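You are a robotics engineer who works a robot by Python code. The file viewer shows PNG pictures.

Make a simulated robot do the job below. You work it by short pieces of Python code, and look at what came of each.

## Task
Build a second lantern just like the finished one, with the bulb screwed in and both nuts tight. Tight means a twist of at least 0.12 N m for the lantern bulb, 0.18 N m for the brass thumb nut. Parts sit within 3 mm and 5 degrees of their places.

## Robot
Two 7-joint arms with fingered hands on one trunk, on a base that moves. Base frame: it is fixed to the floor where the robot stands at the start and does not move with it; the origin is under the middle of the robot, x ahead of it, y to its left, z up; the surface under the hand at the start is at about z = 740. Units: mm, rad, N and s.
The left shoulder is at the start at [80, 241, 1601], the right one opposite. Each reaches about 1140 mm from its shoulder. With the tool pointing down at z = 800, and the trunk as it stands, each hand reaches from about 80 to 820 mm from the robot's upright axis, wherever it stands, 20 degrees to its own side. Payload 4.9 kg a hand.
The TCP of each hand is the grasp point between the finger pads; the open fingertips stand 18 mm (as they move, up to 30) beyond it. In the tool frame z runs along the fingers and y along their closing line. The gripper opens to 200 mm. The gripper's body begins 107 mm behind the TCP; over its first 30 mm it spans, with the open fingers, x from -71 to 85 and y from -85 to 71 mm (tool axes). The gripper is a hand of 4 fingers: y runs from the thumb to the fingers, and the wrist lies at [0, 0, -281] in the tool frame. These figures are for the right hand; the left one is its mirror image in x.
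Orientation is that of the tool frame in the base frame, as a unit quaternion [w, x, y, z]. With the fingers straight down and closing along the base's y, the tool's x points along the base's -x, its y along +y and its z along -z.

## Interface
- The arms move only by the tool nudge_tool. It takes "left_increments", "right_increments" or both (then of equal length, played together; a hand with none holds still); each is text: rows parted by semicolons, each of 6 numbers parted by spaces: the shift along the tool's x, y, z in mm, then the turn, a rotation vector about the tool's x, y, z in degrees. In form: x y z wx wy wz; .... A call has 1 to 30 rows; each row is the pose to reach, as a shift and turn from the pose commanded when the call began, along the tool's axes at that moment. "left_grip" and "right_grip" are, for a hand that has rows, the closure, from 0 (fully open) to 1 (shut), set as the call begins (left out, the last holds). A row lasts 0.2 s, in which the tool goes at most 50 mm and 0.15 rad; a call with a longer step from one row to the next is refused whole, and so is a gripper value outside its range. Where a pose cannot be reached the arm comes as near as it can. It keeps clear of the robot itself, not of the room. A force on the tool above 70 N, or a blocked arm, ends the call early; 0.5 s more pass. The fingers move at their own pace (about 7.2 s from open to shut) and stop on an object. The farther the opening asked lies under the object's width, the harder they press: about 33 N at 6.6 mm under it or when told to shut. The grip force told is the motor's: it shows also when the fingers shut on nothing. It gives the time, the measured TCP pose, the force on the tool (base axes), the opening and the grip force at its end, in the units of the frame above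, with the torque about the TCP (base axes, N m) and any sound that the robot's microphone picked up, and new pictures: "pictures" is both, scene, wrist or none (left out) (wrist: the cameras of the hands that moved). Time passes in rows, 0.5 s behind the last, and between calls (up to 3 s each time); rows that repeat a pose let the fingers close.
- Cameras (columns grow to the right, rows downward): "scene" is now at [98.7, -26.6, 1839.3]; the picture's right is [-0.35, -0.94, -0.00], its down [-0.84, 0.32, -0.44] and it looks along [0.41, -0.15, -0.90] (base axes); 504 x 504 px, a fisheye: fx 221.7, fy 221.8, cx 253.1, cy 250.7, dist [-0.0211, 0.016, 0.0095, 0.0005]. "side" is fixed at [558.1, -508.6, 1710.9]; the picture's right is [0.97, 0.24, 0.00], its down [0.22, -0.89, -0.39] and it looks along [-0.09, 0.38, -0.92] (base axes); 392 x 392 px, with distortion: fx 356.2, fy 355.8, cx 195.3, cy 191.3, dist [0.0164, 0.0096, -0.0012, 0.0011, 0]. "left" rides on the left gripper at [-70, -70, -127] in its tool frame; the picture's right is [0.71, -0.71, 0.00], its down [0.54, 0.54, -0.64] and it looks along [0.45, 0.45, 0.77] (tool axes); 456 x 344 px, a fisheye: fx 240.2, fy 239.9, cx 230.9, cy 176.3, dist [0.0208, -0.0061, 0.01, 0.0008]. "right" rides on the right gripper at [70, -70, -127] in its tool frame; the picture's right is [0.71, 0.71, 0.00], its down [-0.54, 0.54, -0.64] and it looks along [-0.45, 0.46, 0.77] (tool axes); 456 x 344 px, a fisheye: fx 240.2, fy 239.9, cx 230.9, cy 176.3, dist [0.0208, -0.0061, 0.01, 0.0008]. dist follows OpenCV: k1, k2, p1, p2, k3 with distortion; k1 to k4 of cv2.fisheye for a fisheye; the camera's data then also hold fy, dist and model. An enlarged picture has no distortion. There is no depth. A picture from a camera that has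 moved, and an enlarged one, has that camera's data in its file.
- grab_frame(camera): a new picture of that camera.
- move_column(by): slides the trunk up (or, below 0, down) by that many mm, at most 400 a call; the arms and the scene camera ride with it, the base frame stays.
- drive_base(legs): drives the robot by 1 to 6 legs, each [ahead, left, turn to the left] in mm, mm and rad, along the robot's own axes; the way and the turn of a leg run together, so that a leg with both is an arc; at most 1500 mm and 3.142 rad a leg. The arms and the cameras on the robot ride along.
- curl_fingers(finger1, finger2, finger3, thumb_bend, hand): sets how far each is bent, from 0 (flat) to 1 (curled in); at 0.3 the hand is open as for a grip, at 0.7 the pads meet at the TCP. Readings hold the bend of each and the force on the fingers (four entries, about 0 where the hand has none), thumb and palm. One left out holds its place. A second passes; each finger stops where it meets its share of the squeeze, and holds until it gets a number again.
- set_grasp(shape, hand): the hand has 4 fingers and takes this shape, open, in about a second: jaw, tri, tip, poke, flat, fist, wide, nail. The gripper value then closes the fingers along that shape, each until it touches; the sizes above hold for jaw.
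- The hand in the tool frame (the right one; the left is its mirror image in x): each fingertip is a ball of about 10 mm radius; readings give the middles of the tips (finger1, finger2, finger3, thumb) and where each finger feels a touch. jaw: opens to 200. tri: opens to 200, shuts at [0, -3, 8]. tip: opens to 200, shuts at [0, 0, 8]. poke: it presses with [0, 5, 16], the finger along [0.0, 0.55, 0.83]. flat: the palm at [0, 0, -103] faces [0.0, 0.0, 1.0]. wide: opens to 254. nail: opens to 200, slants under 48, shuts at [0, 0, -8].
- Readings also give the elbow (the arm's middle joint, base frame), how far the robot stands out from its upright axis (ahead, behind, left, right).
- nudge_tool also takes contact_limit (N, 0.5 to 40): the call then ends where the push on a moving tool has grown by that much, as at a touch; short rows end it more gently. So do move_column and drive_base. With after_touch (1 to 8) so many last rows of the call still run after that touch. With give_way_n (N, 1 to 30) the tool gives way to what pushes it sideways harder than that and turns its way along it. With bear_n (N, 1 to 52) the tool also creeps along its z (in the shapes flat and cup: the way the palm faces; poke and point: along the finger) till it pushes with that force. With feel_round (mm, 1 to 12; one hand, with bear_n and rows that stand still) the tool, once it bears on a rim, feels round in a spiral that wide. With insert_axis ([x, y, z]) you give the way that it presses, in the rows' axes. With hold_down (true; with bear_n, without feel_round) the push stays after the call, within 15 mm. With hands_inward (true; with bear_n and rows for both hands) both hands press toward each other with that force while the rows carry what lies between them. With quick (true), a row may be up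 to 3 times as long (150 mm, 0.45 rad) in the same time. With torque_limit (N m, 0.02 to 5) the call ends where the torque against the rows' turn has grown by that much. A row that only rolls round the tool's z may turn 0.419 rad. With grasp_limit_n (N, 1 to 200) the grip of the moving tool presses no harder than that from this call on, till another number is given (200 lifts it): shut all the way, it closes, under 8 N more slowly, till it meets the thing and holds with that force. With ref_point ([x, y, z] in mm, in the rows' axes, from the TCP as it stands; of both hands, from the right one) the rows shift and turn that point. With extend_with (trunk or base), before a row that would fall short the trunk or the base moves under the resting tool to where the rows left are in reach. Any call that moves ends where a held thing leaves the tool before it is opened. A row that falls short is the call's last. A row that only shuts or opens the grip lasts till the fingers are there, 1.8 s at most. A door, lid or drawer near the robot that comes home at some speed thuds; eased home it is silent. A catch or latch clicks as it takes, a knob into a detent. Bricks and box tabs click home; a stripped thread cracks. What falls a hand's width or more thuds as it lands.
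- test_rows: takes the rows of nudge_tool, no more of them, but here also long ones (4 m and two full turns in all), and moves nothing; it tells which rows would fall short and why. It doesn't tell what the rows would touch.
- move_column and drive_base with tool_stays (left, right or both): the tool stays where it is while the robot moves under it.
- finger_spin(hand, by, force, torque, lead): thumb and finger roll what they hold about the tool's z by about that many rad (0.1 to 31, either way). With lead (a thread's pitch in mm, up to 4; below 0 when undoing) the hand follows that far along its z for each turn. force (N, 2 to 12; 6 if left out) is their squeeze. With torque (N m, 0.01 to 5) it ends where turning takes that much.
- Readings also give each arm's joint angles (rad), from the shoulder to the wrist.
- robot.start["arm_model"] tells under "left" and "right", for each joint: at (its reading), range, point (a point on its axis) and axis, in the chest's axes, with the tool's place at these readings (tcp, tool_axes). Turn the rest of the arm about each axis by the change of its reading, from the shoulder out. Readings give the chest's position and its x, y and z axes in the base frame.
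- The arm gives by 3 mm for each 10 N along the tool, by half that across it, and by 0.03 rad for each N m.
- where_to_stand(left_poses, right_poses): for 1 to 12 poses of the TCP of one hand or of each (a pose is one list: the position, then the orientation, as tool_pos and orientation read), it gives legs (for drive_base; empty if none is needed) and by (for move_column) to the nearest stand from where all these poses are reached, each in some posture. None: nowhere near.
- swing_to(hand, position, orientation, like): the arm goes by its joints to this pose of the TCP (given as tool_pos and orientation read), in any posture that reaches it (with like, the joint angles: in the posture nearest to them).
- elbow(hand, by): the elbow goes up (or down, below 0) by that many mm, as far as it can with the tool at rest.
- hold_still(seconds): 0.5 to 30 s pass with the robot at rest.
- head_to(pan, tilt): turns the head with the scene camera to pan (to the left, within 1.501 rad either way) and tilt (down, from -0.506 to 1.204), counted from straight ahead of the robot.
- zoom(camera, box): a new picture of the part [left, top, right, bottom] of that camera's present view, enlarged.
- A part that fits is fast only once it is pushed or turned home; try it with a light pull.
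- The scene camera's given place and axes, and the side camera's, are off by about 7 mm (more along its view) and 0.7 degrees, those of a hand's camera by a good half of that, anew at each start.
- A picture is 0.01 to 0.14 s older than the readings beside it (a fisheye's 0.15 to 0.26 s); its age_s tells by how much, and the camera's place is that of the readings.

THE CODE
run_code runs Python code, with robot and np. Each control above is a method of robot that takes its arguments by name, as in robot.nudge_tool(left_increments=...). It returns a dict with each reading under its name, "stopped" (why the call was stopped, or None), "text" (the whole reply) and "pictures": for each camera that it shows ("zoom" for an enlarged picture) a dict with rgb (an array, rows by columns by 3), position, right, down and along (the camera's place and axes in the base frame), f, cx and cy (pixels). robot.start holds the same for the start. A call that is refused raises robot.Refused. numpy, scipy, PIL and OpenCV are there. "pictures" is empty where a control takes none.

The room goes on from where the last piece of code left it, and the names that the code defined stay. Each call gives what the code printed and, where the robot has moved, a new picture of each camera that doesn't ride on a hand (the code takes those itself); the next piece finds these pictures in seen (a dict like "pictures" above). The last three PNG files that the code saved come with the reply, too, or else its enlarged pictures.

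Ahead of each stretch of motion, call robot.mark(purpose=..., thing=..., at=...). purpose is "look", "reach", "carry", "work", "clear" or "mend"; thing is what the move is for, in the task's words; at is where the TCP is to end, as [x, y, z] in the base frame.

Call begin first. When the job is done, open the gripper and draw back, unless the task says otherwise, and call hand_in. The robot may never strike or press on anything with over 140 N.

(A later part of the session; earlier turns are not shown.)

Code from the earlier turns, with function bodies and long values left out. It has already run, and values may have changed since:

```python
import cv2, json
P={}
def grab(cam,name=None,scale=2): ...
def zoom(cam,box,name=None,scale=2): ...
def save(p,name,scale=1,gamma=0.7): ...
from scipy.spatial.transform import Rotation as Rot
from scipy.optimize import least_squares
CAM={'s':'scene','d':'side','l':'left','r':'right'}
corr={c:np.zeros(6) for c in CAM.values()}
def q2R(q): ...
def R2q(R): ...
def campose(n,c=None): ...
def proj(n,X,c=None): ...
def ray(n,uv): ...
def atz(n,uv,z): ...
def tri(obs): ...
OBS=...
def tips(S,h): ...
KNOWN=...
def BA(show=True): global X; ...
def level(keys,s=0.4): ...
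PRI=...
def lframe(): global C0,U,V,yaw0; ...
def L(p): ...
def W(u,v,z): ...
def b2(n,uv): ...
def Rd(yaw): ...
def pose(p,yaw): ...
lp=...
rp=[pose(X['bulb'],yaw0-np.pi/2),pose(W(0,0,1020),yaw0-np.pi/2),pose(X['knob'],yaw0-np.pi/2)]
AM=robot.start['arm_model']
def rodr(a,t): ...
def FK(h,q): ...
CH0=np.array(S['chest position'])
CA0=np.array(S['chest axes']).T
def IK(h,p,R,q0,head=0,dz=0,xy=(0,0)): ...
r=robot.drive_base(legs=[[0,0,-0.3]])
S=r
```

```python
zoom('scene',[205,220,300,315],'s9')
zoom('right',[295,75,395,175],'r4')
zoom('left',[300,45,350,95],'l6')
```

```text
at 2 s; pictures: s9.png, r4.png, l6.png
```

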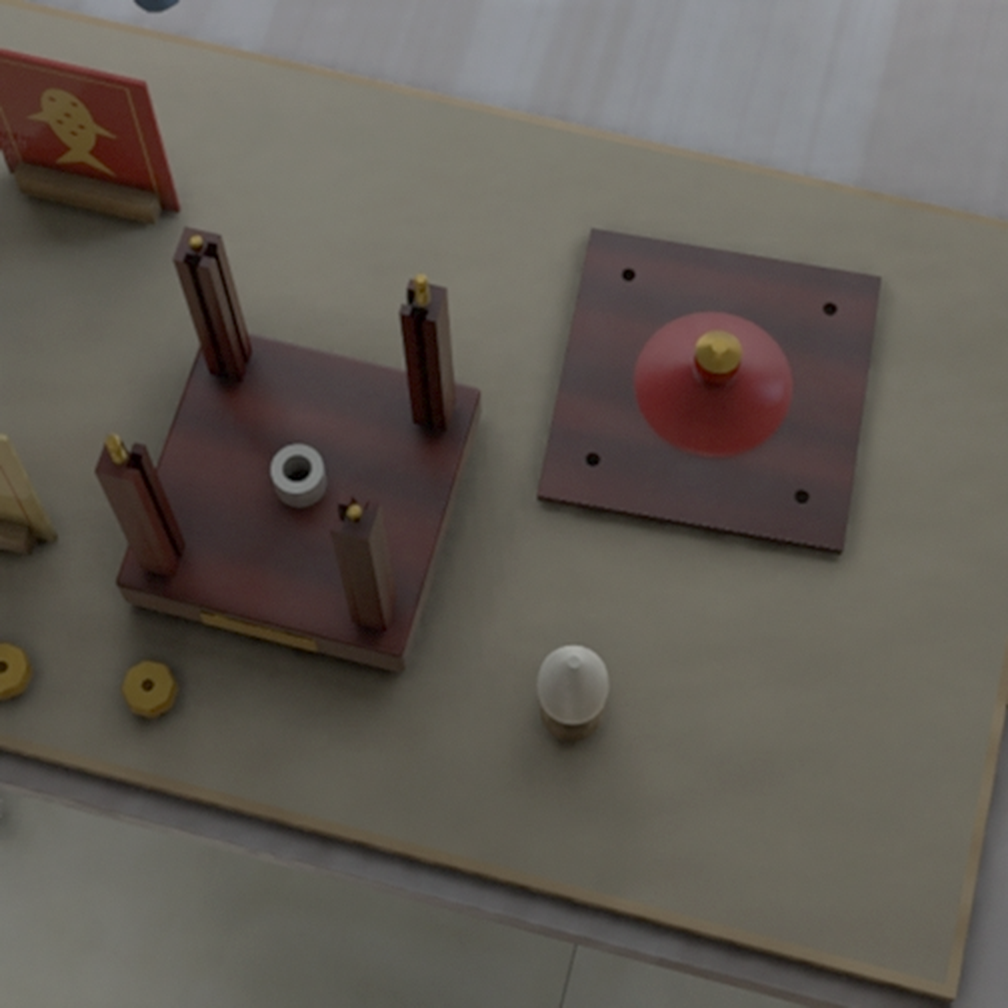

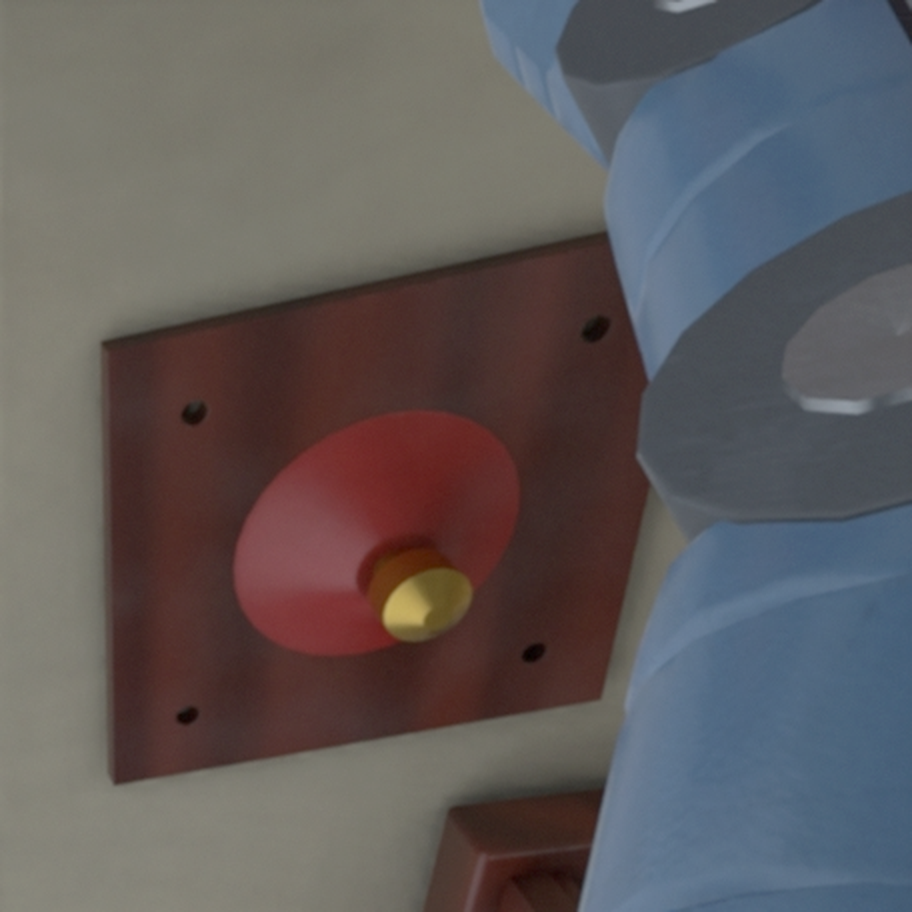

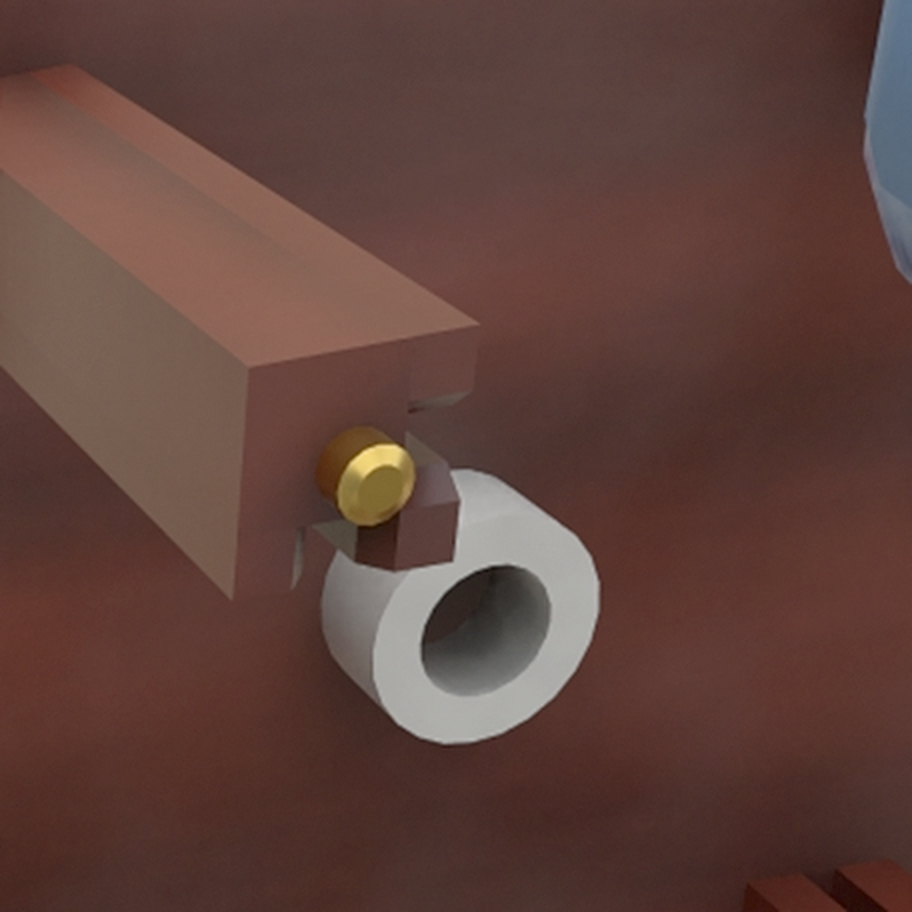

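```python
new={'FL':{'l6':(379,485),'s9':(196,242)},'sock':{'l6':(486,630),'s9':(297,467)},'NL':{'l4':(268,877),'s9':(113,441)},'FR':{'s9':(421,281)},'NR':{'s9':(353,511)},
'nut1':{'l5':(772,603)},'nut2':{'l4':(158,765),'s9':(148,685)},'AL':{'l5':(478,629)},'AR':{'l5':(794,582)},'BL':{'l5':(98,687)},'BR':{'l5':(388,644)},'mNL':{'l5':(257,724)},
'hFL':{'s9':(628,274),'r4':(187,715)},'hFR':{'s9':(830,309),'r4':(194,412)},'hNL':{'s9':(592,459),'r4':(533,653)},'hNR':{'s9':(802,496),'r4':(596,329)},'knob':{'r4':(427,613)},'bulb':{'s9':(574,662),'d4':(352,313),'s6':(511,460)}}
for k,o in new.items():
    print(k,{n:proj(n,X[k])-uv for n,uv in o.items()})
    OBS[k].update(o)
for n in('r1','s3','s1','d2'): OBS['bulb'].pop(n)
BA(); lframe(); print(C0,np.degrees(yaw0))
fFL=tri({'s8':(297,176),'r3':(323,107)}); fNL=tri({'s8':(306,611),'r3':(592,26)}); fk=atz('s8',(625,333),968)
print(L(fFL),L(fNL),L(fk), 'nut top',L(atz('s8',(412,522),938)))
t,d=ray('s7',(430,540)); s=(566-L(t)[1])/(d@V); print('room corner',L(t+s*d))
for a in (-0.3,-0.35,-0.4,-0.45):
    print(a,L(Rot.from_euler('z',a).apply(P['r3']['position'])))
```

```text
FL {'l6': array([-10.  ,  -5.62]), 's9': array([-1.63, -0.76])}
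sock {'l6': array([-2.06,  4.45]), 's9': array([-1.06,  1.55])}
NL {'l4': array([ 0.34, -0.55]), 's9': array([-2.3, -0.9])}
FR {'s9': array([-0.82, -1.69])}
NR {'s9': array([-0.18,  0.53])}
nut1 {'l5': array([0.81, 0.24])}
nut2 {'l4': array([-0.05,  0.69]), 's9': array([-1.58, -0.15])}
AL {'l5': array([3.06, 0.2 ])}
AR {'l5': array([0.55, 0.21])}
BL {'l5': array([ 4.23, -0.81])}
BR {'l5': array([ 0.36, -2.67])}
mNL {'l5': array([ 2.58, -0.14])}
hFL {'s9': array([-1.18,  1.01]), 'r4': array([0.26, 2.07])}
hFR {'s9': array([-2.4 , -0.48]), 'r4': array([-1.03,  3.98])}
hNL {'s9': array([-0.9 ,  0.25]), 'r4': array([-0.05,  0.55])}
hNR {'s9': array([-2.41,  0.97]), 'r4': array([-0.18,  1.32])}
knob {'r4': array([6.68, 4.97])}
bulb {'s9': array([-0.36,  0.45]), 'd4': array([-4.44,  0.3 ]), 's6': array([2.02, 1.41])}
rms 0.6935476689672163
scene [-0.63 -5.52 -4.77] [-0.24 -0.43  0.17]
side [2.38 4.48 0.84] [-0.13  0.23  0.28]
left [-1.55  1.94  2.7 ] [-0.2   0.01  0.37]
right [ 0.2   1.34 -2.87] [-0.05 -0.14 -0.47]
NL [ 500.6  -143.48  935.32] {'s1': [-0.1, -0.5], 'd0': [0.3, 0.0], 's2': [0.5, 0.8], 'l4': [0.6, 0.2], 's9': [-1.1, -0.5]}
FL [ 567.27 -230.99  920.46] {'s1': [-0.6, 1.1], 'd0': [-0.7, -1.1], 'l1': [1.7, 0.7], 's2': [1.0, 1.7], 'l6': [-0.7, -0.6], 's9': [-0.5, -0.2]}
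FR [ 480.02 -298.13  935.61] {'s1': [-0.3, -1.3], 'd0': [-0.2, 1.4], 'l1': [-0.5, 1.8], 's9': [0.3, -1.3]}
NR [ 413.53 -210.49  920.01] {'s1': [-0.5, -0.8], 'd0': [0.2, -0.6], 'l1': [0.7, 0.2], 's9': [0.9, 0.4]}
sock [ 490.39 -221.02  804.07] {'s1': [0.7, -0.2], 'd0': [0.7, 0.5], 'l1': [0.2, -0.8], 'l6': [-0.0, 0.4], 's9': [0.2, 1.0]}
nut1 [509.45 -49.   764.68] {'s1': [0.3, -0.4], 'd0': [0.8, 1.0], 'l1': [-0.0, 1.4], 'l2': [-0.3, 0.9], 'l5': [0.5, 0.2]}
nut2 [ 456.73 -101.51  764.78] {'s1': [0.2, 0.1], 'd0': [0.3, 1.1], 'l1': [-0.3, 1.1], 'l2': [-0.4, 0.3], 'l4': [0.1, 0.5], 's9': [0.0, -0.3]}
bulb [ 320.64 -262.29  830.93] {'s9': [-0.1, 0.1], 'd4': [0.3, -0.2], 's6': [0.6, 0.2]}
hFL [ 489.41 -435.48  758.39] {'s3': [0.4, 0.1], 'd2': [-0.7, -0.7], 'l1': [-0.3, -0.3], 'r1': [-0.5, -0.5], 's9': [0.1, 0.7], 'r4': [-0.5, 0.8]}
hFR [ 406.63 -507.93  758.31] {'s3': [-0.5, 0.9], 'r1': [0.8, -1.3], 's9': [-0.5, -0.1], 'r4': [-0.8, 1.0]}
hNL [ 417.1  -352.7   758.38] {'s3': [-0.1, 0.2], 'd2': [-0.2, -0.2], 's9': [0.3, 0.2], 'r4': [-0.4, 0.2]}
hNR [ 334.13 -424.99  758.48] {'s3': [-0.1, 1.0], 'd2': [-0.4, -0.3], 'l1': [0.7, 0.4], 'r1': [-0.6, -0.0], 's9': [-0.6, 0.7], 'r4': [-0.7, 0.1]}
cFL [ 523.75 -437.57  758.45] {'s3': [-0.8, 0.2], 'd2': [-1.4, 0.5], 'r1': [-1.3, 0.8], 'l1': [-0.1, 0.1]}
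cFR [ 404.5  -542.16  758.27] {'s3': [-1.1, -0.9], 'r1': [0.5, -0.9]}
cNL [ 419.16 -318.09  758.28] {'s3': [1.0, -2.7], 'd2': [-2.2, -1.2], 'l1': [-1.9, -0.6]}
cNR [ 299.99 -422.48  758.15] {'s3': [1.8, -0.0], 'd2': [0.8, -1.1], 'r1': [0.1, 0.6], 'l1': [0.5, 0.2]}
knob [ 412.69 -430.45  801.66] {'s3': [-0.1, 1.2], 'd2': [1.0, 1.9], 'r4': [0.9, 0.4]}
AL [636.54 -49.84 879.72] {'s2': [-0.7, -0.8], 'd1': [0.2, -0.7], 'l2': [-0.1, -1.0], 'l5': [1.5, 0.8]}
AR [ 557.01 -110.38  879.92] {'s2': [0.4, 0.6], 'd1': [1.2, 0.3], 'l5': [0.2, 0.5]}
BL [739.27  28.42 879.81] {'s2': [0.4, -0.4], 'd1': [0.2, -1.0], 'r2': [-1.5, 1.0], 'l2': [-0.6, -0.4], 'l5': [1.9, 0.5]}
BR [660.82 -31.96 880.03] {'s2': [-0.7, -0.5], 'd1': [2.8, 1.0], 'r2': [3.1, -2.0], 'l2': [0.3, 0.5], 'l5': [-0.3, -1.1]}
CL [ 757.43 -209.16  879.85] {'s2': [0.3, 0.1], 'd1': [-1.1, -0.8], 'r2': [-1.4, 0.9]}
CR [ 679.08 -268.45  879.95] {'s2': [-1.5, 1.7], 'd1': [-0.1, 1.7], 'r2': [1.7, 0.1], 'l1': [-0.3, -0.9]}
DL [ 860.44 -130.68  879.96] {'s2': [0.8, -0.3], 'd1': [0.1, -1.8], 'r2': [-1.0, -1.0]}
DR [ 782.09 -189.75  880.14] {'s2': [-2.3, -0.9], 'd1': [-0.6, 2.1], 'r2': [1.1, -1.3]}
mFL [ 940.5  -203.22  749.7 ] {'s2': [1.4, -0.3], 'd1': [0.5, -1.2], 'r2': [0.1, 0.2]}
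mNL [687.66 129.02 749.96] {'d1': [-2.8, -0.8], 'l2': [-2.6, -2.3], 'l5': [1.1, 0.2]}
d3 [2.79 0.45]
d3 [ 2.71 -3.04]
d3 [-4.97 -1.61]
s4 [ 3.14 -2.39]
s4 [-2.66 -3.89]
s4 [1.54 2.03]
s4 [-2.76 -1.74]
s2 [-1.67 -2.04]
s2 [ 3.45 -2.24]
[ 490.35 -220.77    0.  ] 37.41347188452727
[-420.93  410.85  916.08] [-441.78  255.26  913.49] [-506.47  334.81  968.  ] nut top [-461.44  276.72  938.  ]
room corner [-838.28  566.    632.43]
-0.3 [-682.63  228.32 1190.2 ]
-0.35 [-717.16  206.09 1190.2 ]
-0.4 [-750.54  182.16 1190.2 ]
-0.45 [-782.67  156.59 1190.2 ]
at 2 s; pictures: none, as the robot has not moved
```

```python
robot.mark(purpose='reach',thing='lantern parts on the table',at=[177,-799,1064])
r=robot.drive_base(legs=[[0,0,-0.31]]); S=r
for k in ('stopped','left_tool_pos','right_tool_pos','robot x, y, heading'): print(k,r[k])
grab('right','r5'); grab('left','l7'); zoom('right',[60,0,260,200],'r6')
```

```text
stopped None
left_tool_pos [570.1, -339.9, 1057.6]
right_tool_pos [185.1, -797.7, 1063.8]
robot x, y, heading [2.9, -3.3, -0.608]
at 3 s; pictures: scene, side, r5.png, l7.png, r6.png
```

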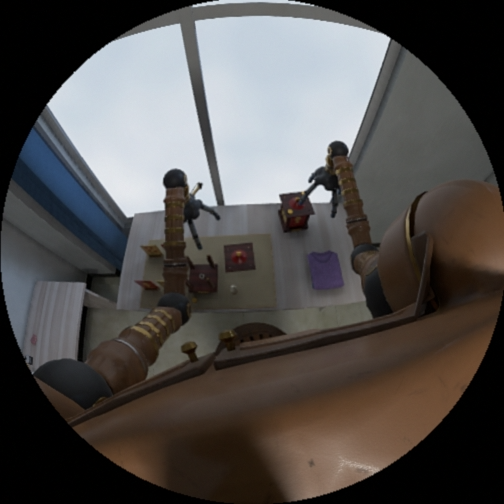

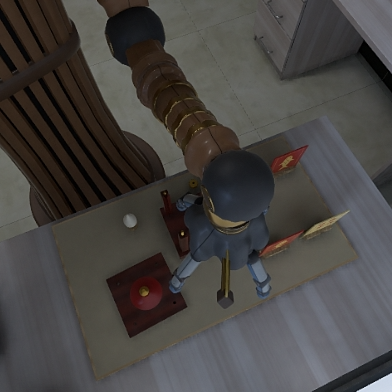

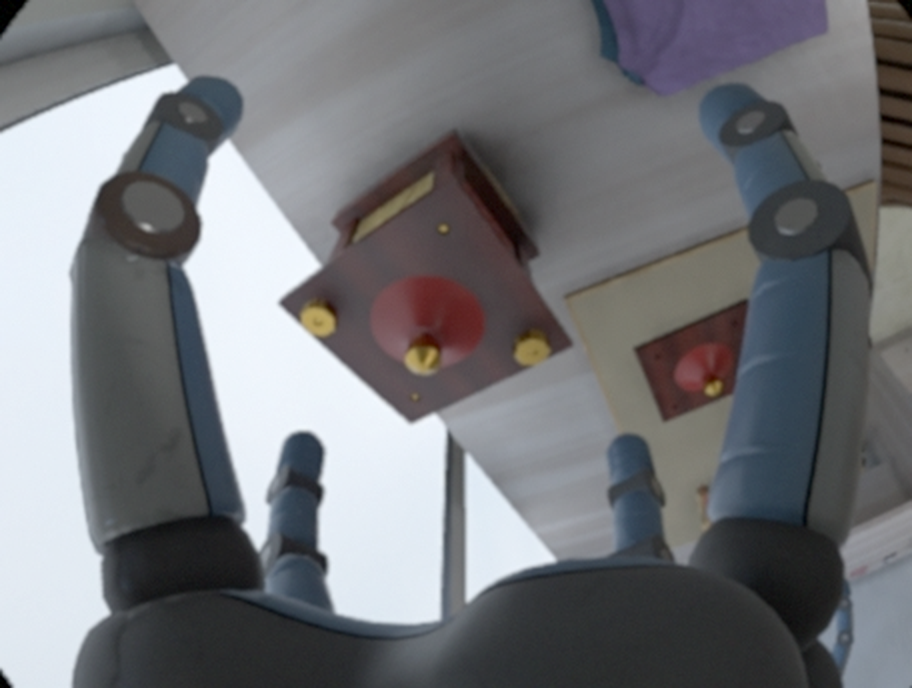

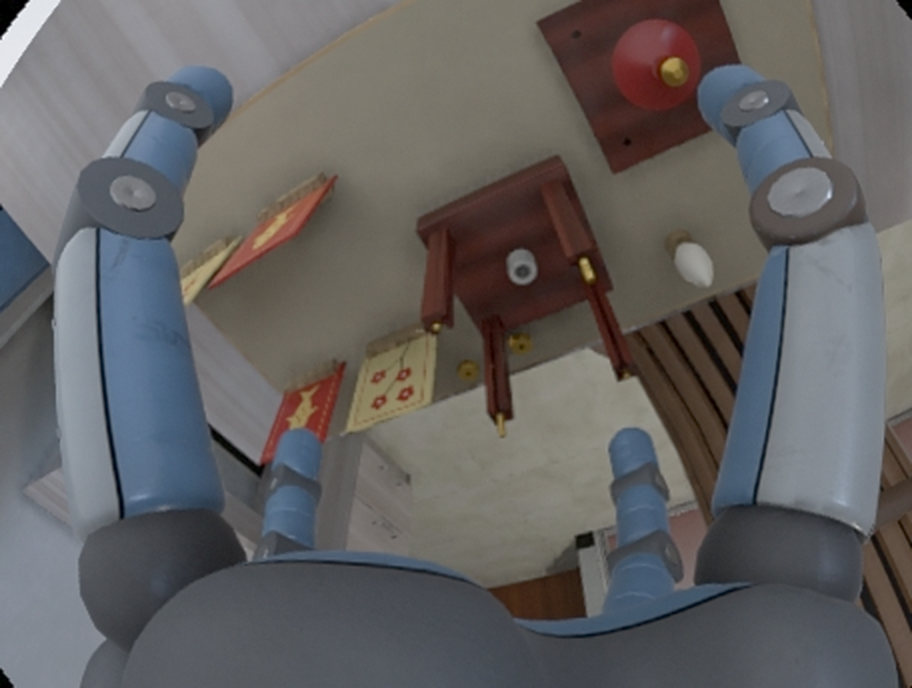

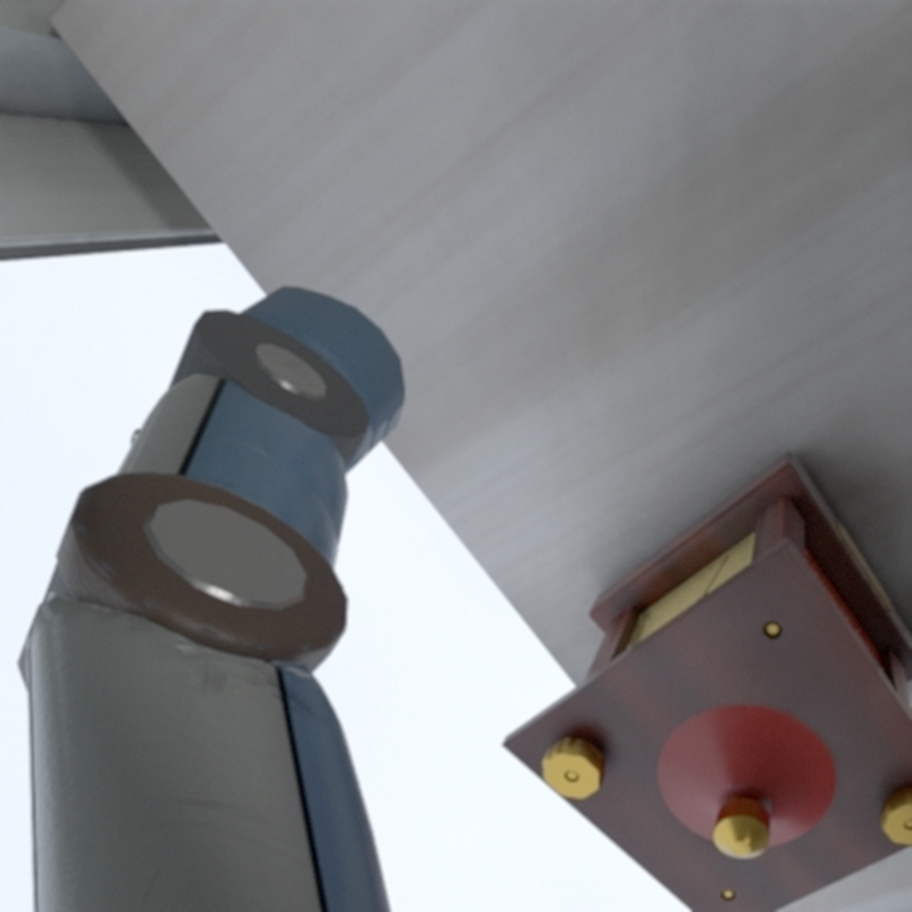

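```python
zoom('left',[200,105,325,230],'l8')
zoom('left',[320,103,372,155],'l9')
zoom('left',[262,0,362,100],'l10')
_=zoom('right',[130,100,300,270],None); P['r7']=_
```

```text
at 3 s; pictures: l8.png, l9.png, l10.png
```

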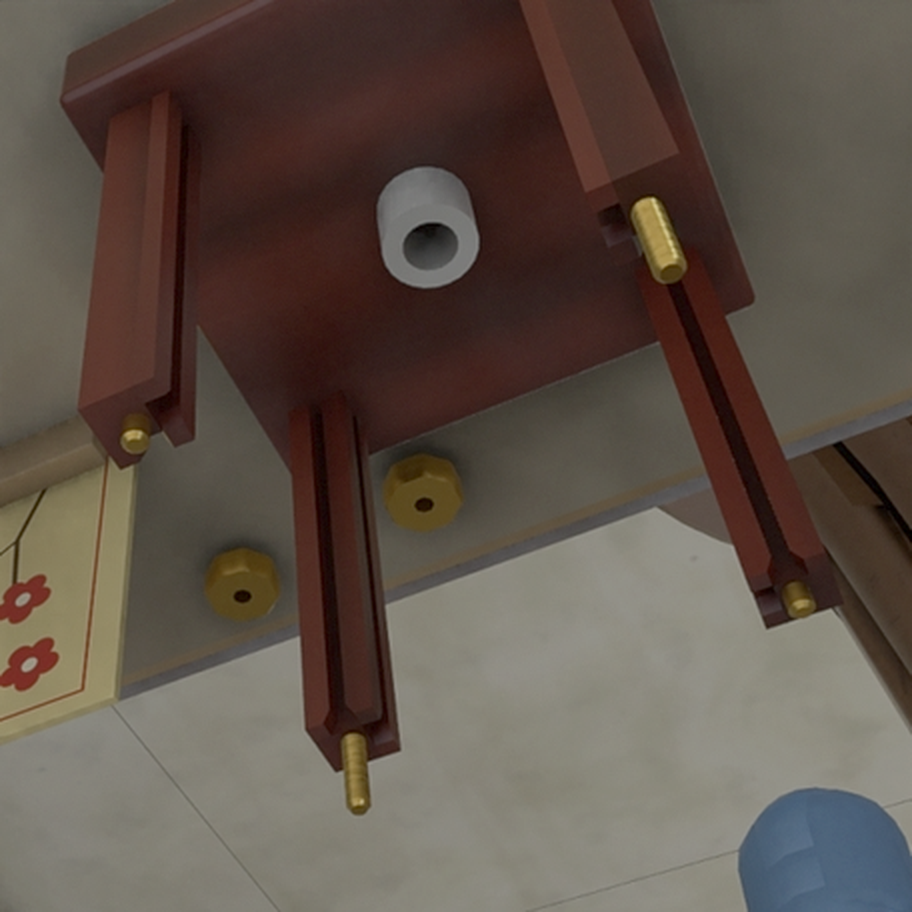

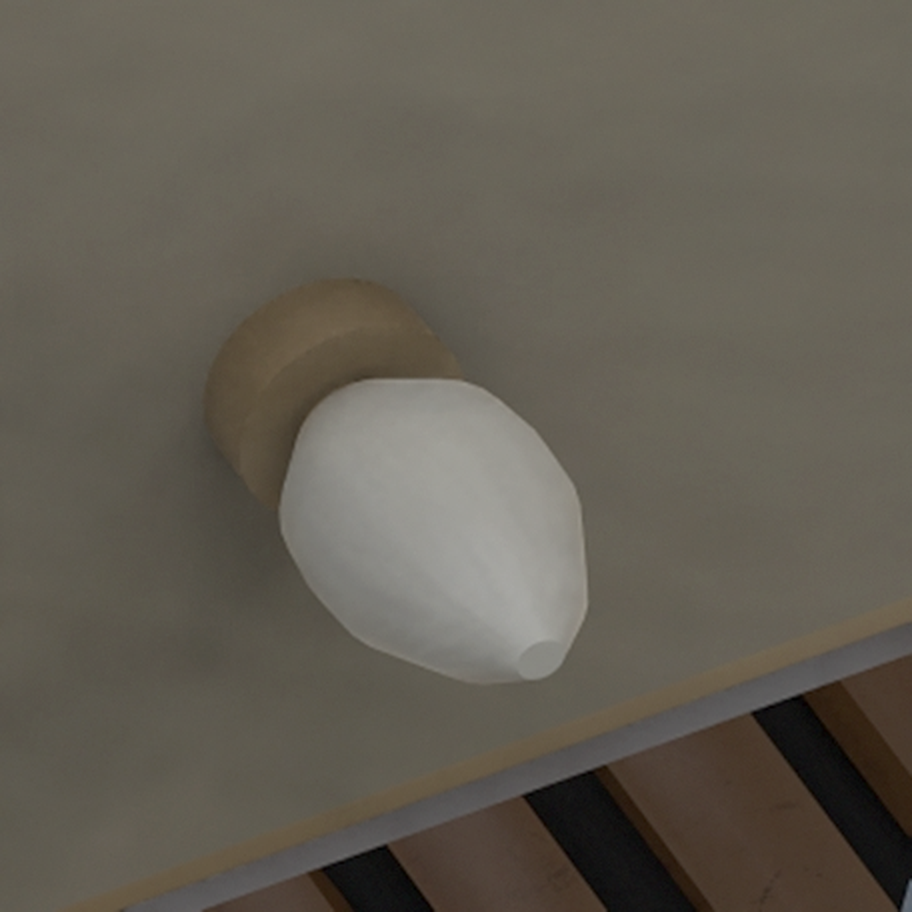

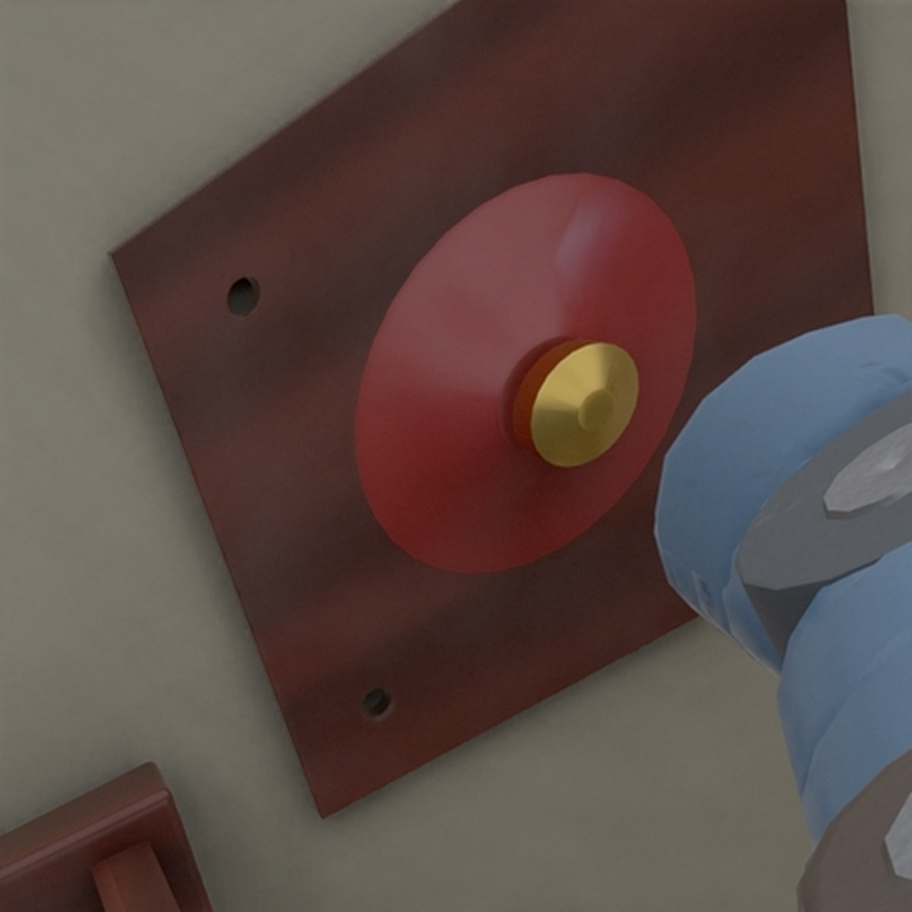

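```python
SH={}
def shot(n): return (n[0],)+tuple(np.round(P[n]['position'],1))
def campose(n,c=None):
    p=P[n]
    if c is None: c=corr[CAM[n[0]]]+SH.get(shot(n),0)
    if '_R' not in p:
        R=np.array([p['right'],p['down'],p['along']]).T
        U_,_,Vt=np.linalg.svd(R); p['_R']=U_@Vt
    R=p['_R']
    return np.array(p['position'])+R@c[:3], R@Rot.from_rotvec(c[3:]).as_matrix()
def BA(show=True,only=None):
    global X
    names=list(OBS); cams=list(corr)
    shots=sorted({shot(n) for k in names for n in OBS[k] if n[0]!='d'}|{shot(a[0]) for a in KNOWN if a[0][0]!='d'})
    o=24+6*len(shots)
    x0=np.r_[np.concatenate([corr[c] for c in cams]),np.concatenate([SH.get(s,np.zeros(6)) for s in shots]),np.concatenate([X[k] if k in X else tri(OBS[k]) for k in names])]
    def res(x):
        C={c:x[6*i:6*i+6] for i,c in enumerate(cams)}; Z={s:x[24+6*i:30+6*i] for i,s in enumerate(shots)}; Y=x[o:].reshape(-1,3); r=[]
        for c in cams:
            s=1 if c in('scene','side') else 0.55
            r+=list(C[c][:3]/(np.array([4,4,6])*s))+list(C[c][3:]/(np.radians(0.45)*s))
        for s in shots: r+=list(Z[s][:3]/0.4)+list(Z[s][3:]/0.0012)
        byimg={}
        for i,k in enumerate(names):
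            for n,uv in OBS[k].items(): byimg.setdefault(n,[]).append((Y[i],uv[:2],uv[2] if len(uv)>2 else 1.3))
        for n,uv,Xk,s in KNOWN: byimg.setdefault(n,[]).append((Xk,uv,s))
        for n,l in byimg.items():
            e=(np.atleast_2d(proj(n,np.array([a[0] for a in l]),C[CAM[n[0]]]+Z.get(shot(n),0)))-np.array([a[1] for a in l]))/np.array([a[2] for a in l])[:,None]
            r+=list(e.ravel())
        D=dict(zip(names,Y))
        for f in PRI: r+=list(np.atleast_1d(f(D)))
        return np.array(r)
    s=least_squares(res,x0,x_scale='jac',loss='soft_l1',f_scale=1.5,max_nfev=25)
    for i,c in enumerate(cams): corr[c]=s.x[6*i:6*i+6]
    for i,sh in enumerate(shots): SH[sh]=s.x[24+6*i:30+6*i]
    X=dict(zip(names,s.x[o:].reshape(-1,3)))
    if show:
        print('rms',np.sqrt(np.mean(s.fun**2)))
        for c in cams: print(c,corr[c][:3],np.degrees(corr[c][3:]))
        for sh in shots: print(sh[0],np.array(sh[1:]),SH[sh][:3],np.degrees(SH[sh][3:]))
        for k in (only or names): print(k,X[k],{n:np.round(proj(n,X[k])-uv[:2],1).tolist() for n,uv in OBS[k].items()})
def tri(obs):
    A=np.zeros((3,3)); b=np.zeros(3)
    for n,uv in obs.items():
        t,d=ray(n,uv[:2]); M=np.eye(3)-np.outer(d,d); A+=M; b+=M@t
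    return np.linalg.solve(A,b)
def add(new):
    for k,o in new.items():
        if k in X: print(k,{n:proj(n,X[k])-uv[:2] for n,uv in o.items()})
        OBS.setdefault(k,{}).update(o)
add({'FL':{'l8':(135,441)},'FR':{'l8':(671,271)},'NL':{'l8':(359,808)},'NR':{'l8':(802,607)},'sock':{'l8':(430,246)},'nut1':{'l8':(242,596)},'nut2':{'l8':(424,504)},'bulb':{'l9':(539,660)},'hFL':{'l10':(243,297)},'hNL':{'l10':(377,702)},'cFL':{'l10':(111,254)},'cNL':{'l10':(324,818)},'knob':{'l10':(596,409)}})
BA(only=['NL','FL','FR','NR','sock','nut1','nut2','bulb','knob','hFL','hNL','AL','mNL']); lframe(); print(C0,np.degrees(yaw0))
def profile(n,pts,ax):
    out=[]
    for uv in pts:
        t,d=ray(n,uv); s=-((t-ax)[:2]@d[:2])/(d[:2]@d[:2]); p=t+s*d; out.append((round(p[2],1),round(np.linalg.norm((p-ax)[:2]),1)))
    return out
def envelope(n,poly,ax,zs):
    poly=np.array(poly,np.float32); out=[]
    for z in zs:
        lo,hi=0,40
        for i in range(12):
            m=(lo+hi)/2; a=np.linspace(0,2*np.pi,48); uv=proj(n,np.c_[ax[0]+m*np.cos(a),ax[1]+m*np.sin(a),np.full(48,z)])
            if all(cv2.pointPolygonTest(poly,(float(u),float(v)),False)>=0 for u,v in uv): lo=m
            else: hi=m
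        out.append((z,round(lo,1)))
    return out
poly=[(280,510),(287,475),(298,430),(315,403),(345,385),(372,378),(450,378),(480,387),(520,417),(552,452),(578,495),(584,545),(588,603),(580,628),(562,665),(545,679),(520,682),(480,684),(440,674),(370,646),(330,612),(300,570),(284,540)]
print(envelope('l9',poly,X['bulb'],range(766,832,3)))
```

```text
FL {'l8': array([5.35, 5.53])}
FR {'l8': array([4.42, 0.34])}
NL {'l8': array([3.85, 1.84])}
NR {'l8': array([1.6, 2. ])}
sock {'l8': array([1.01, 3.96])}
nut1 {'l8': array([-0.04,  4.46])}
nut2 {'l8': array([0.16, 4.03])}
bulb {'l9': array([-1.62,  0.27])}
hFL {'l10': array([-0.21,  5.19])}
hNL {'l10': array([-1.38,  3.7 ])}
cFL {'l10': array([2.44, 6.66])}
cNL {'l10': array([-1.01,  3.58])}
knob {'l10': array([-9.95,  1.65])}
rms 0.6867635638910622
scene [-0.07 -6.93 -3.88] [-0.29 -0.44  0.08]
side [3.4  4.47 1.14] [-0.15  0.15  0.23]
left [-0.94  1.69  2.67] [-0.28  0.06  0.24]
right [ 0.04  1.74 -2.81] [-0.05 -0.12 -0.51]
l [ 587.5 -438.6 1186.3] [0.2  0.05 0.2 ] [-0.07 -0.04 -0.05]
l [ 690.6 -243.  1186.8] [-0.22 -0.3   0.15] [0.   0.04 0.  ]
l [ 730.9  -26.6 1185.3] [-0.01  0.3  -0.34] [0.04 0.01 0.07]
r [ 324.4 -754.7 1190.2] [-0.04  0.13 -0.01] [-0.04 -0.01 -0.01]
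r [ 534.1 -623.4 1190.8] [ 0.04 -0.08 -0.03] [ 0.03  0.   -0.01]
s [  85.9  -55.3 1839.3] [-0.02 -0.05 -0.01] [ 0.   -0.01  0.  ]
s [  98.7  -26.6 1839.3] [ 0.02  0.   -0.  ] [-0.01  0.   -0.  ]
NL [ 500.57 -144.14  935.99] {'s1': [-0.1, -0.7], 'd0': [0.3, 0.2], 's2': [0.5, 0.5], 'l4': [0.3, 1.4], 's9': [-1.0, -0.7], 'l8': [0.3, -0.5]}
FL [ 567.36 -231.49  920.84] {'s1': [-0.6, 1.0], 'd0': [-0.3, -0.4], 'l1': [1.3, 0.5], 's2': [1.0, 1.5], 'l6': [-0.8, -0.9], 's9': [-0.4, -0.4], 'l8': [1.3, 1.3]}
FR [ 480.32 -298.39  936.4 ] {'s1': [-0.8, -1.6], 'd0': [0.4, 1.0], 'l1': [-0.6, 2.2], 's9': [-0.2, -1.5], 'l8': [0.8, -0.5]}
NR [ 413.56 -211.2   920.58] {'s1': [-0.3, -0.5], 'd0': [-0.1, -0.2], 'l1': [0.6, 0.3], 's9': [1.2, 0.5], 'l8': [-0.5, 0.2]}
sock [ 490.37 -221.57  804.46] {'s1': [0.5, -0.0], 'd0': [0.9, 0.9], 'l1': [-0.1, -0.9], 'l6': [0.2, 0.5], 's9': [0.4, 1.1], 'l8': [-0.4, 0.1]}
nut1 [508.92 -49.75 765.11] {'s1': [0.4, 0.1], 'd0': [0.3, 1.2], 'l1': [0.1, 1.3], 'l2': [-0.0, 0.8], 'l5': [0.5, -0.0], 'l8': [-0.9, 0.5]}
nut2 [ 456.42 -102.3   765.24] {'s1': [0.2, 0.4], 'd0': [0.0, 1.5], 'l1': [-0.2, 0.9], 'l2': [-0.3, 0.1], 'l4': [0.1, 0.4], 's9': [0.5, -0.1], 'l8': [-0.7, 0.4]}
bulb [ 320.87 -262.97  832.18] {'s9': [-0.1, -0.1], 'd4': [0.1, -0.8], 's6': [0.5, -0.1], 'l9': [0.0, -0.5]}
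knob [ 412.36 -430.82  803.92] {'s3': [1.0, 1.3], 'd2': [-0.8, 1.1], 'r4': [4.8, 0.7], 'l10': [-2.8, -1.2]}
hFL [ 489.72 -435.7   759.18] {'s3': [0.0, -0.0], 'd2': [-0.2, -0.7], 'l1': [-0.2, -0.3], 'r1': [-0.7, 0.1], 's9': [0.0, 0.6], 'r4': [-0.5, 0.3], 'l10': [0.5, 0.0]}
hNL [ 417.31 -353.26  759.28] {'s3': [-0.2, 0.0], 'd2': [-0.0, 0.0], 's9': [0.5, 0.0], 'r4': [-0.3, -0.5], 'l10': [-0.4, 0.3]}
AL [636.04 -50.4  880.09] {'s2': [-0.6, -0.6], 'd1': [-0.0, -0.6], 'l2': [0.1, -0.8], 'l5': [0.9, 0.5]}
mNL [686.64 128.81 749.97] {'d1': [-3.2, -1.2], 'l2': [-2.2, -1.8], 'l5': [0.7, -0.4]}
[ 490.45 -221.3     0.  ] 37.5030711515053
[(766, 6.5), (769, 8.6), (772, 10.0), (775, 11.5), (778, 13.0), (781, 14.4), (784, 15.8), (787, 16.3), (790, 16.6), (793, 16.6), (796, 16.6), (799, 16.6), (802, 16.2), (805, 15.8), (808, 15.0), (811, 14.0), (814, 12.9), (817, 11.9), (820, 10.7), (823, 9.4), (826, 7.5), (829, 5.5)]
at 3 s; pictures: none, as the robot has not moved
```

```python
robot.mark(purpose='reach',thing='lantern bulb',at=[321,-263,803])
r=robot.set_grasp(shape='tip',hand='right'); S=r
def show(r,h):
    print('t',r['time_s'],'stopped',r['stopped'])
    for k in ('tool_pos','orientation','force','moment','width','finger_force','bend','finger forces','fingertips','joint angles','elbow'): print(' ',h,k,r.get(h+'_'+k))
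    known=set(robot.start.keys())
    for k in r:
        if k not in known: print('  *',k,r[k])
show(r,'right')
r=robot.set_grasp(shape='tip',hand='left'); S=r; show(r,'left')
grab('right','r8'); zoom('scene',[285,150,365,230],'s10'); zoom('side',[130,140,330,340],'d5')
```

```text
t 4.3 stopped None
  right tool_pos [182.9, -797.8, 1064.1]
  right orientation [-0.001, 0.297, 0.955, 0.001]
  right force [0.0, 0.2, 0.0]
  right moment [-0.01, 0.02, 0.0]
  right width 200.0
  right finger_force 0.0
  right bend [0.0, 0.3, 0.0, 0.3]
  right finger forces [0.0, 0.1, 0.0, 0.1, 0.0, 0.0]
  right fingertips [[144.1, 0.3, -12.4], [-0.1, 109.3, 8.1], [-143.8, 0.0, -11.6], [-0.1, -109.9, 8.2]]
  right joint angles [1.154, 0.541, -0.873, 1.614, 0.438, -1.946, -1.758]
  right elbow [-87.7, -497.5, 1230.7]
t 5.2 stopped None
  left tool_pos [569.4, -341.2, 1058.7]
  left orientation [0.0, 0.298, 0.955, 0.002]
  left force [0.7, 0.7, 0.3]
  left moment [0.0, -0.02, 0.01]
  left width 200.0
  left finger_force 0.1
  left bend [0.0, 0.3, 0.0, 0.3]
  left finger forces [0.1, 0.1, 0.0, 0.0, 0.0, 0.1]
  left fingertips [[-143.9, 0.5, -10.9], [-0.1, 109.7, 7.8], [144.3, -0.3, -12.1], [-0.2, -110.3, 7.8]]
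  left joint angles [-0.368, 0.412, 0.056, 1.588, -0.024, -1.998, 1.878]
  left elbow [329.1, -22.5, 1208.1]
at 5 s; pictures: scene, side, r8.png, s10.png, d5.png
```

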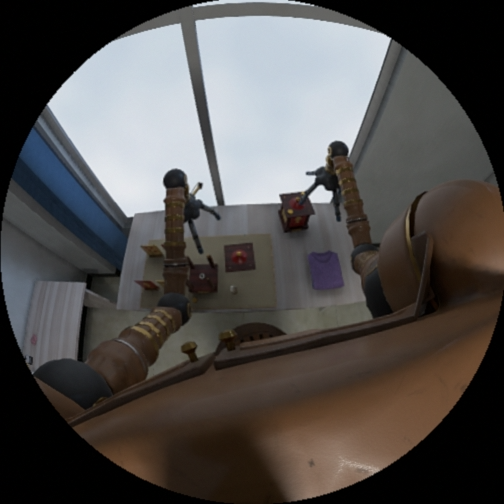

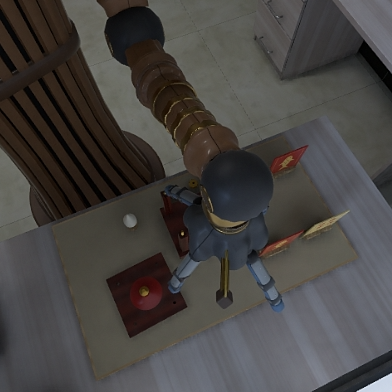

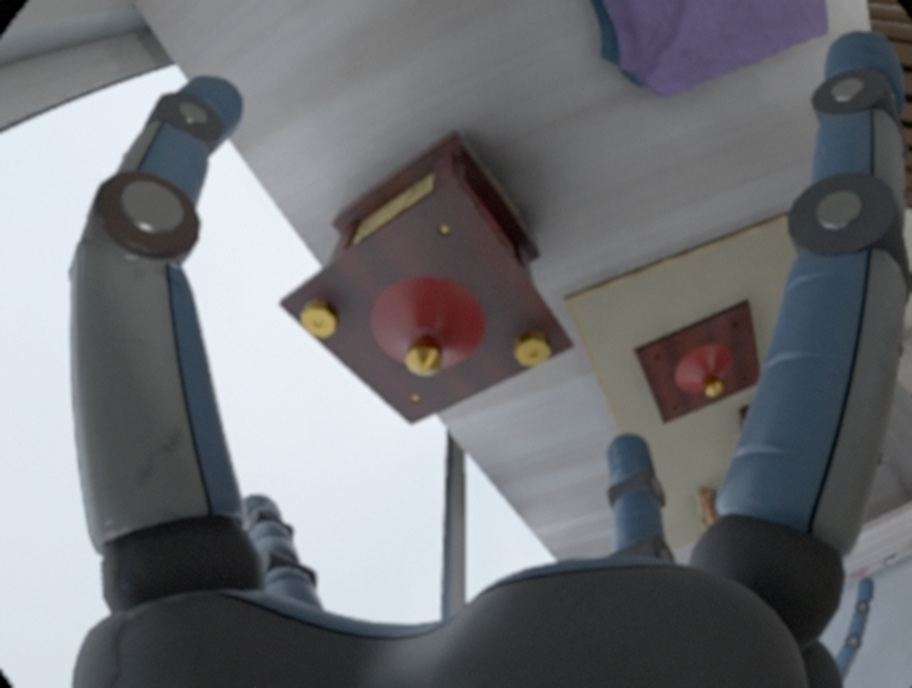

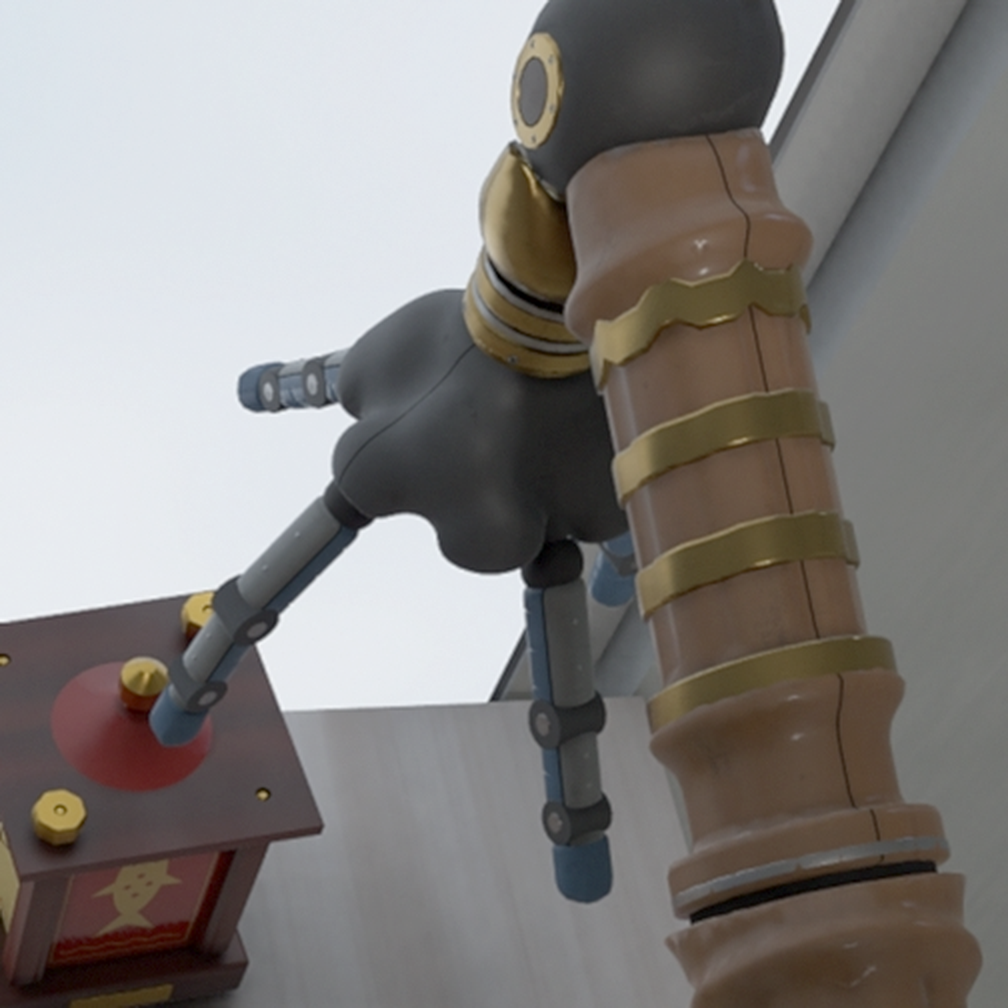

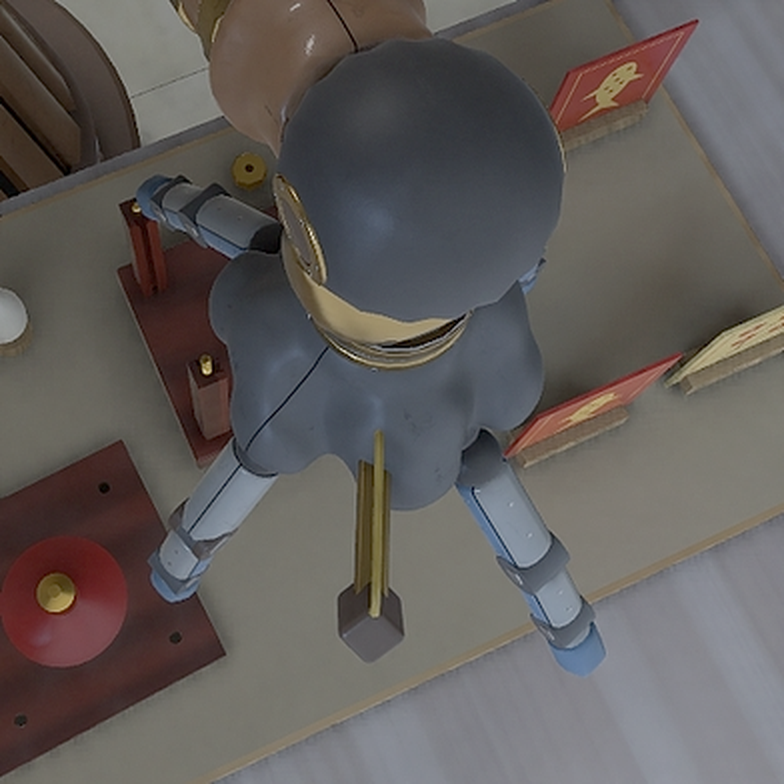

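```python
from scipy.spatial.transform import Slerp
def cur(h): return np.array(S[h+'_tool_pos'],float), q2R(S[h+'_orientation'])
def fmt(rows): return '; '.join(' '.join('%.3f'%v for v in r) for r in rows)
def torows(h,poses):
    p0,R0=cur(h)
    return [np.r_[R0.T@(np.array(p)-p0),np.degrees(Rot.from_matrix(R0.T@R).as_rotvec())] for p,R in poses]
def path(h,way,R1=None,n=10,rnd=40,rspan=(0,1),ease=True):
    p0,R0=cur(h); R1=R0 if R1 is None else R1
    pts=[p0]+[np.array(w,float) for w in way]; dense=[pts[0]]
    for i in range(1,len(pts)-1):
        a,b,c=pts[i-1],pts[i],pts[i+1]; la,lc=np.linalg.norm(a-b),np.linalg.norm(c-b)
        A=b+(a-b)/la*min(rnd,la/2); Cc=b+(c-b)/lc*min(rnd,lc/2)
        for t in np.linspace(0,1,12): dense.append((1-t)**2*A+2*t*(1-t)*b+t*t*Cc)
    dense.append(pts[-1]); dense=np.array(dense); s=np.r_[0,np.cumsum(np.linalg.norm(np.diff(dense,axis=0),axis=1)+1e-9)]
    t=np.arange(1,n+1)/n
    if ease: t=0.35*t+0.65*(3*t**2-2*t**3)
    sl=Slerp([0,1],Rot.from_matrix([R0,R1]))
    return [(np.array([np.interp(k*s[-1],s,dense[:,j]) for j in range(3)]),sl(np.clip((k-rspan[0])/(rspan[1]-rspan[0]),0,1)).as_matrix()) for k in t]
def args(left,right):
    a={}
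    if left is not None: a['left_increments']=fmt(torows('left',left))
    if right is not None: a['right_increments']=fmt(torows('right',right))
    return a
def brief(h):
    p,R=cur(h); z=R[:,2]; y=R[:,1]
    print(h,'L',L(p),'yaw-yaw0 %.2f'%(np.degrees(np.arctan2(-y[0],y[1])-yaw0)),'lean(u,v)',np.degrees([z@U,z@V]),'F(uvz)',np.array([np.array(S[h+'_force'])@U,np.array(S[h+'_force'])@V,S[h+'_force'][2]]),'M',S[h+'_moment'],'w',S[h+'_width'],'gf',S[h+'_finger_force'],S[h+'_finger forces'],'\n   tips',S[h+'_fingertips'],'q',S[h+'_joint angles'])
def after(r,hs):
    global S; S=r; print('t',r['time_s'],'stopped',r['stopped'])
    for h in hs: brief(h)
    for k in r:
        if k not in robot.start: print('  *',k,r[k])
    ks=tuple(r.keys())
    for ln in r['text'].split('\n'):
        if not ln.startswith(ks): print('  >',ln)
    return r
def go(left=None,right=None,**kw):
    return after(robot.nudge_tool(**args(left,right),**kw),[h for h,v in(('left',left),('right',right)) if v is not None])
def test(left=None,right=None): print(robot.test_rows(**args(left,right))['text'])
PAN={k:(X[k+'L']+X[k+'R'])/2 for k in 'ABCD'}
Rb=Rd(yaw0-np.pi/2)
b=X['bulb']
pr=path('right',[W(-330,40,1040),[b[0],b[1],900]],Rb,n=24,rnd=150)
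pl=path('left',[W(200,10,1045),PAN['B']+[0,0,90]],Rd(yaw0),n=24,rnd=100)
test(pl,pr)
```

```text
every row is in reach
left fingertips at the last pose, as now bent (base frame): [[813.0, 87.0, 981.0], [632.0, 87.0, 962.0], [584.0, -88.0, 982.0], [766.0, -88.0, 962.0]]
right fingertips at the last pose, as now bent (base frame): [[233.0, -146.0, 914.0], [408.0, -196.0, 893.0], [410.0, -378.0, 914.0], [234.0, -329.0, 893.0]]
at 5 s; pictures: scene, side
```

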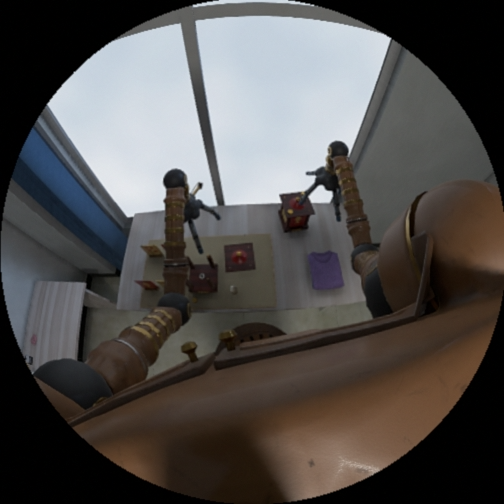

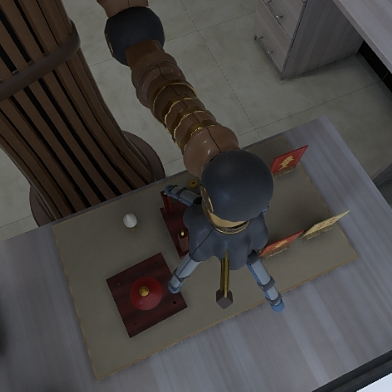

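```python
robot.mark(purpose='reach',thing='lantern bulb',at=[321,-263,803])
pr=path('right',[W(-300,20,1045),[b[0],b[1],940]],Rb,n=22,rnd=150)
pl=path('left',[W(200,10,1045),PAN['B']+[0,0,90]],Rd(yaw0),n=22,rnd=100)
r=go(pl,pr,right_grip=0.74,left_grip=0.88)
grab('right','r9'); grab('left','l11'); zoom('scene',[170,220,290,340],'s11')
```

```text
t 10.7 stopped None
left L [299.61 -45.88 971.2 ] yaw-yaw0 -0.20 lean(u,v) [0.11 0.04] F(uvz) [-0.28  0.04  0.1 ] M [-0.02, -0.03, 0.01] w 23.3 gf 0.0 [0.1, 0.0, 0.0, 0.0, 0.0, 0.0] 
   tips [[-144.8, -0.3, -12.7], [0.1, 20.6, 8.6], [145.3, 0.5, -12.7], [0.8, -22.0, 8.4]] q [-0.574, 0.276, 1.061, 1.728, -0.25, -1.852, 2.286]
right L [-157.1   -71.65  942.7 ] yaw-yaw0 -89.86 lean(u,v) [ 0.21 -0.1 ] F(uvz) [-0.06  0.08  0.3 ] M [0.01, 0.01, 0.04] w 52.1 gf 0.0 [0.1, 0.0, 0.0, 0.0, 0.0, 0.1] 
   tips [[144.3, 0.6, -12.4], [0.5, 35.1, 8.5], [-144.8, -0.5, -12.0], [0.0, -34.8, 8.1]] q [1.126, 0.438, -2.054, 1.976, 0.391, -1.744, -0.22]
  * left joints allow a turn about the tool's z of [5.411, -1.571]
  * right joints allow a turn about the tool's z of [3.491, -3.84]
at 11 s; pictures: scene, side, r9.png, l11.png, s11.png
```

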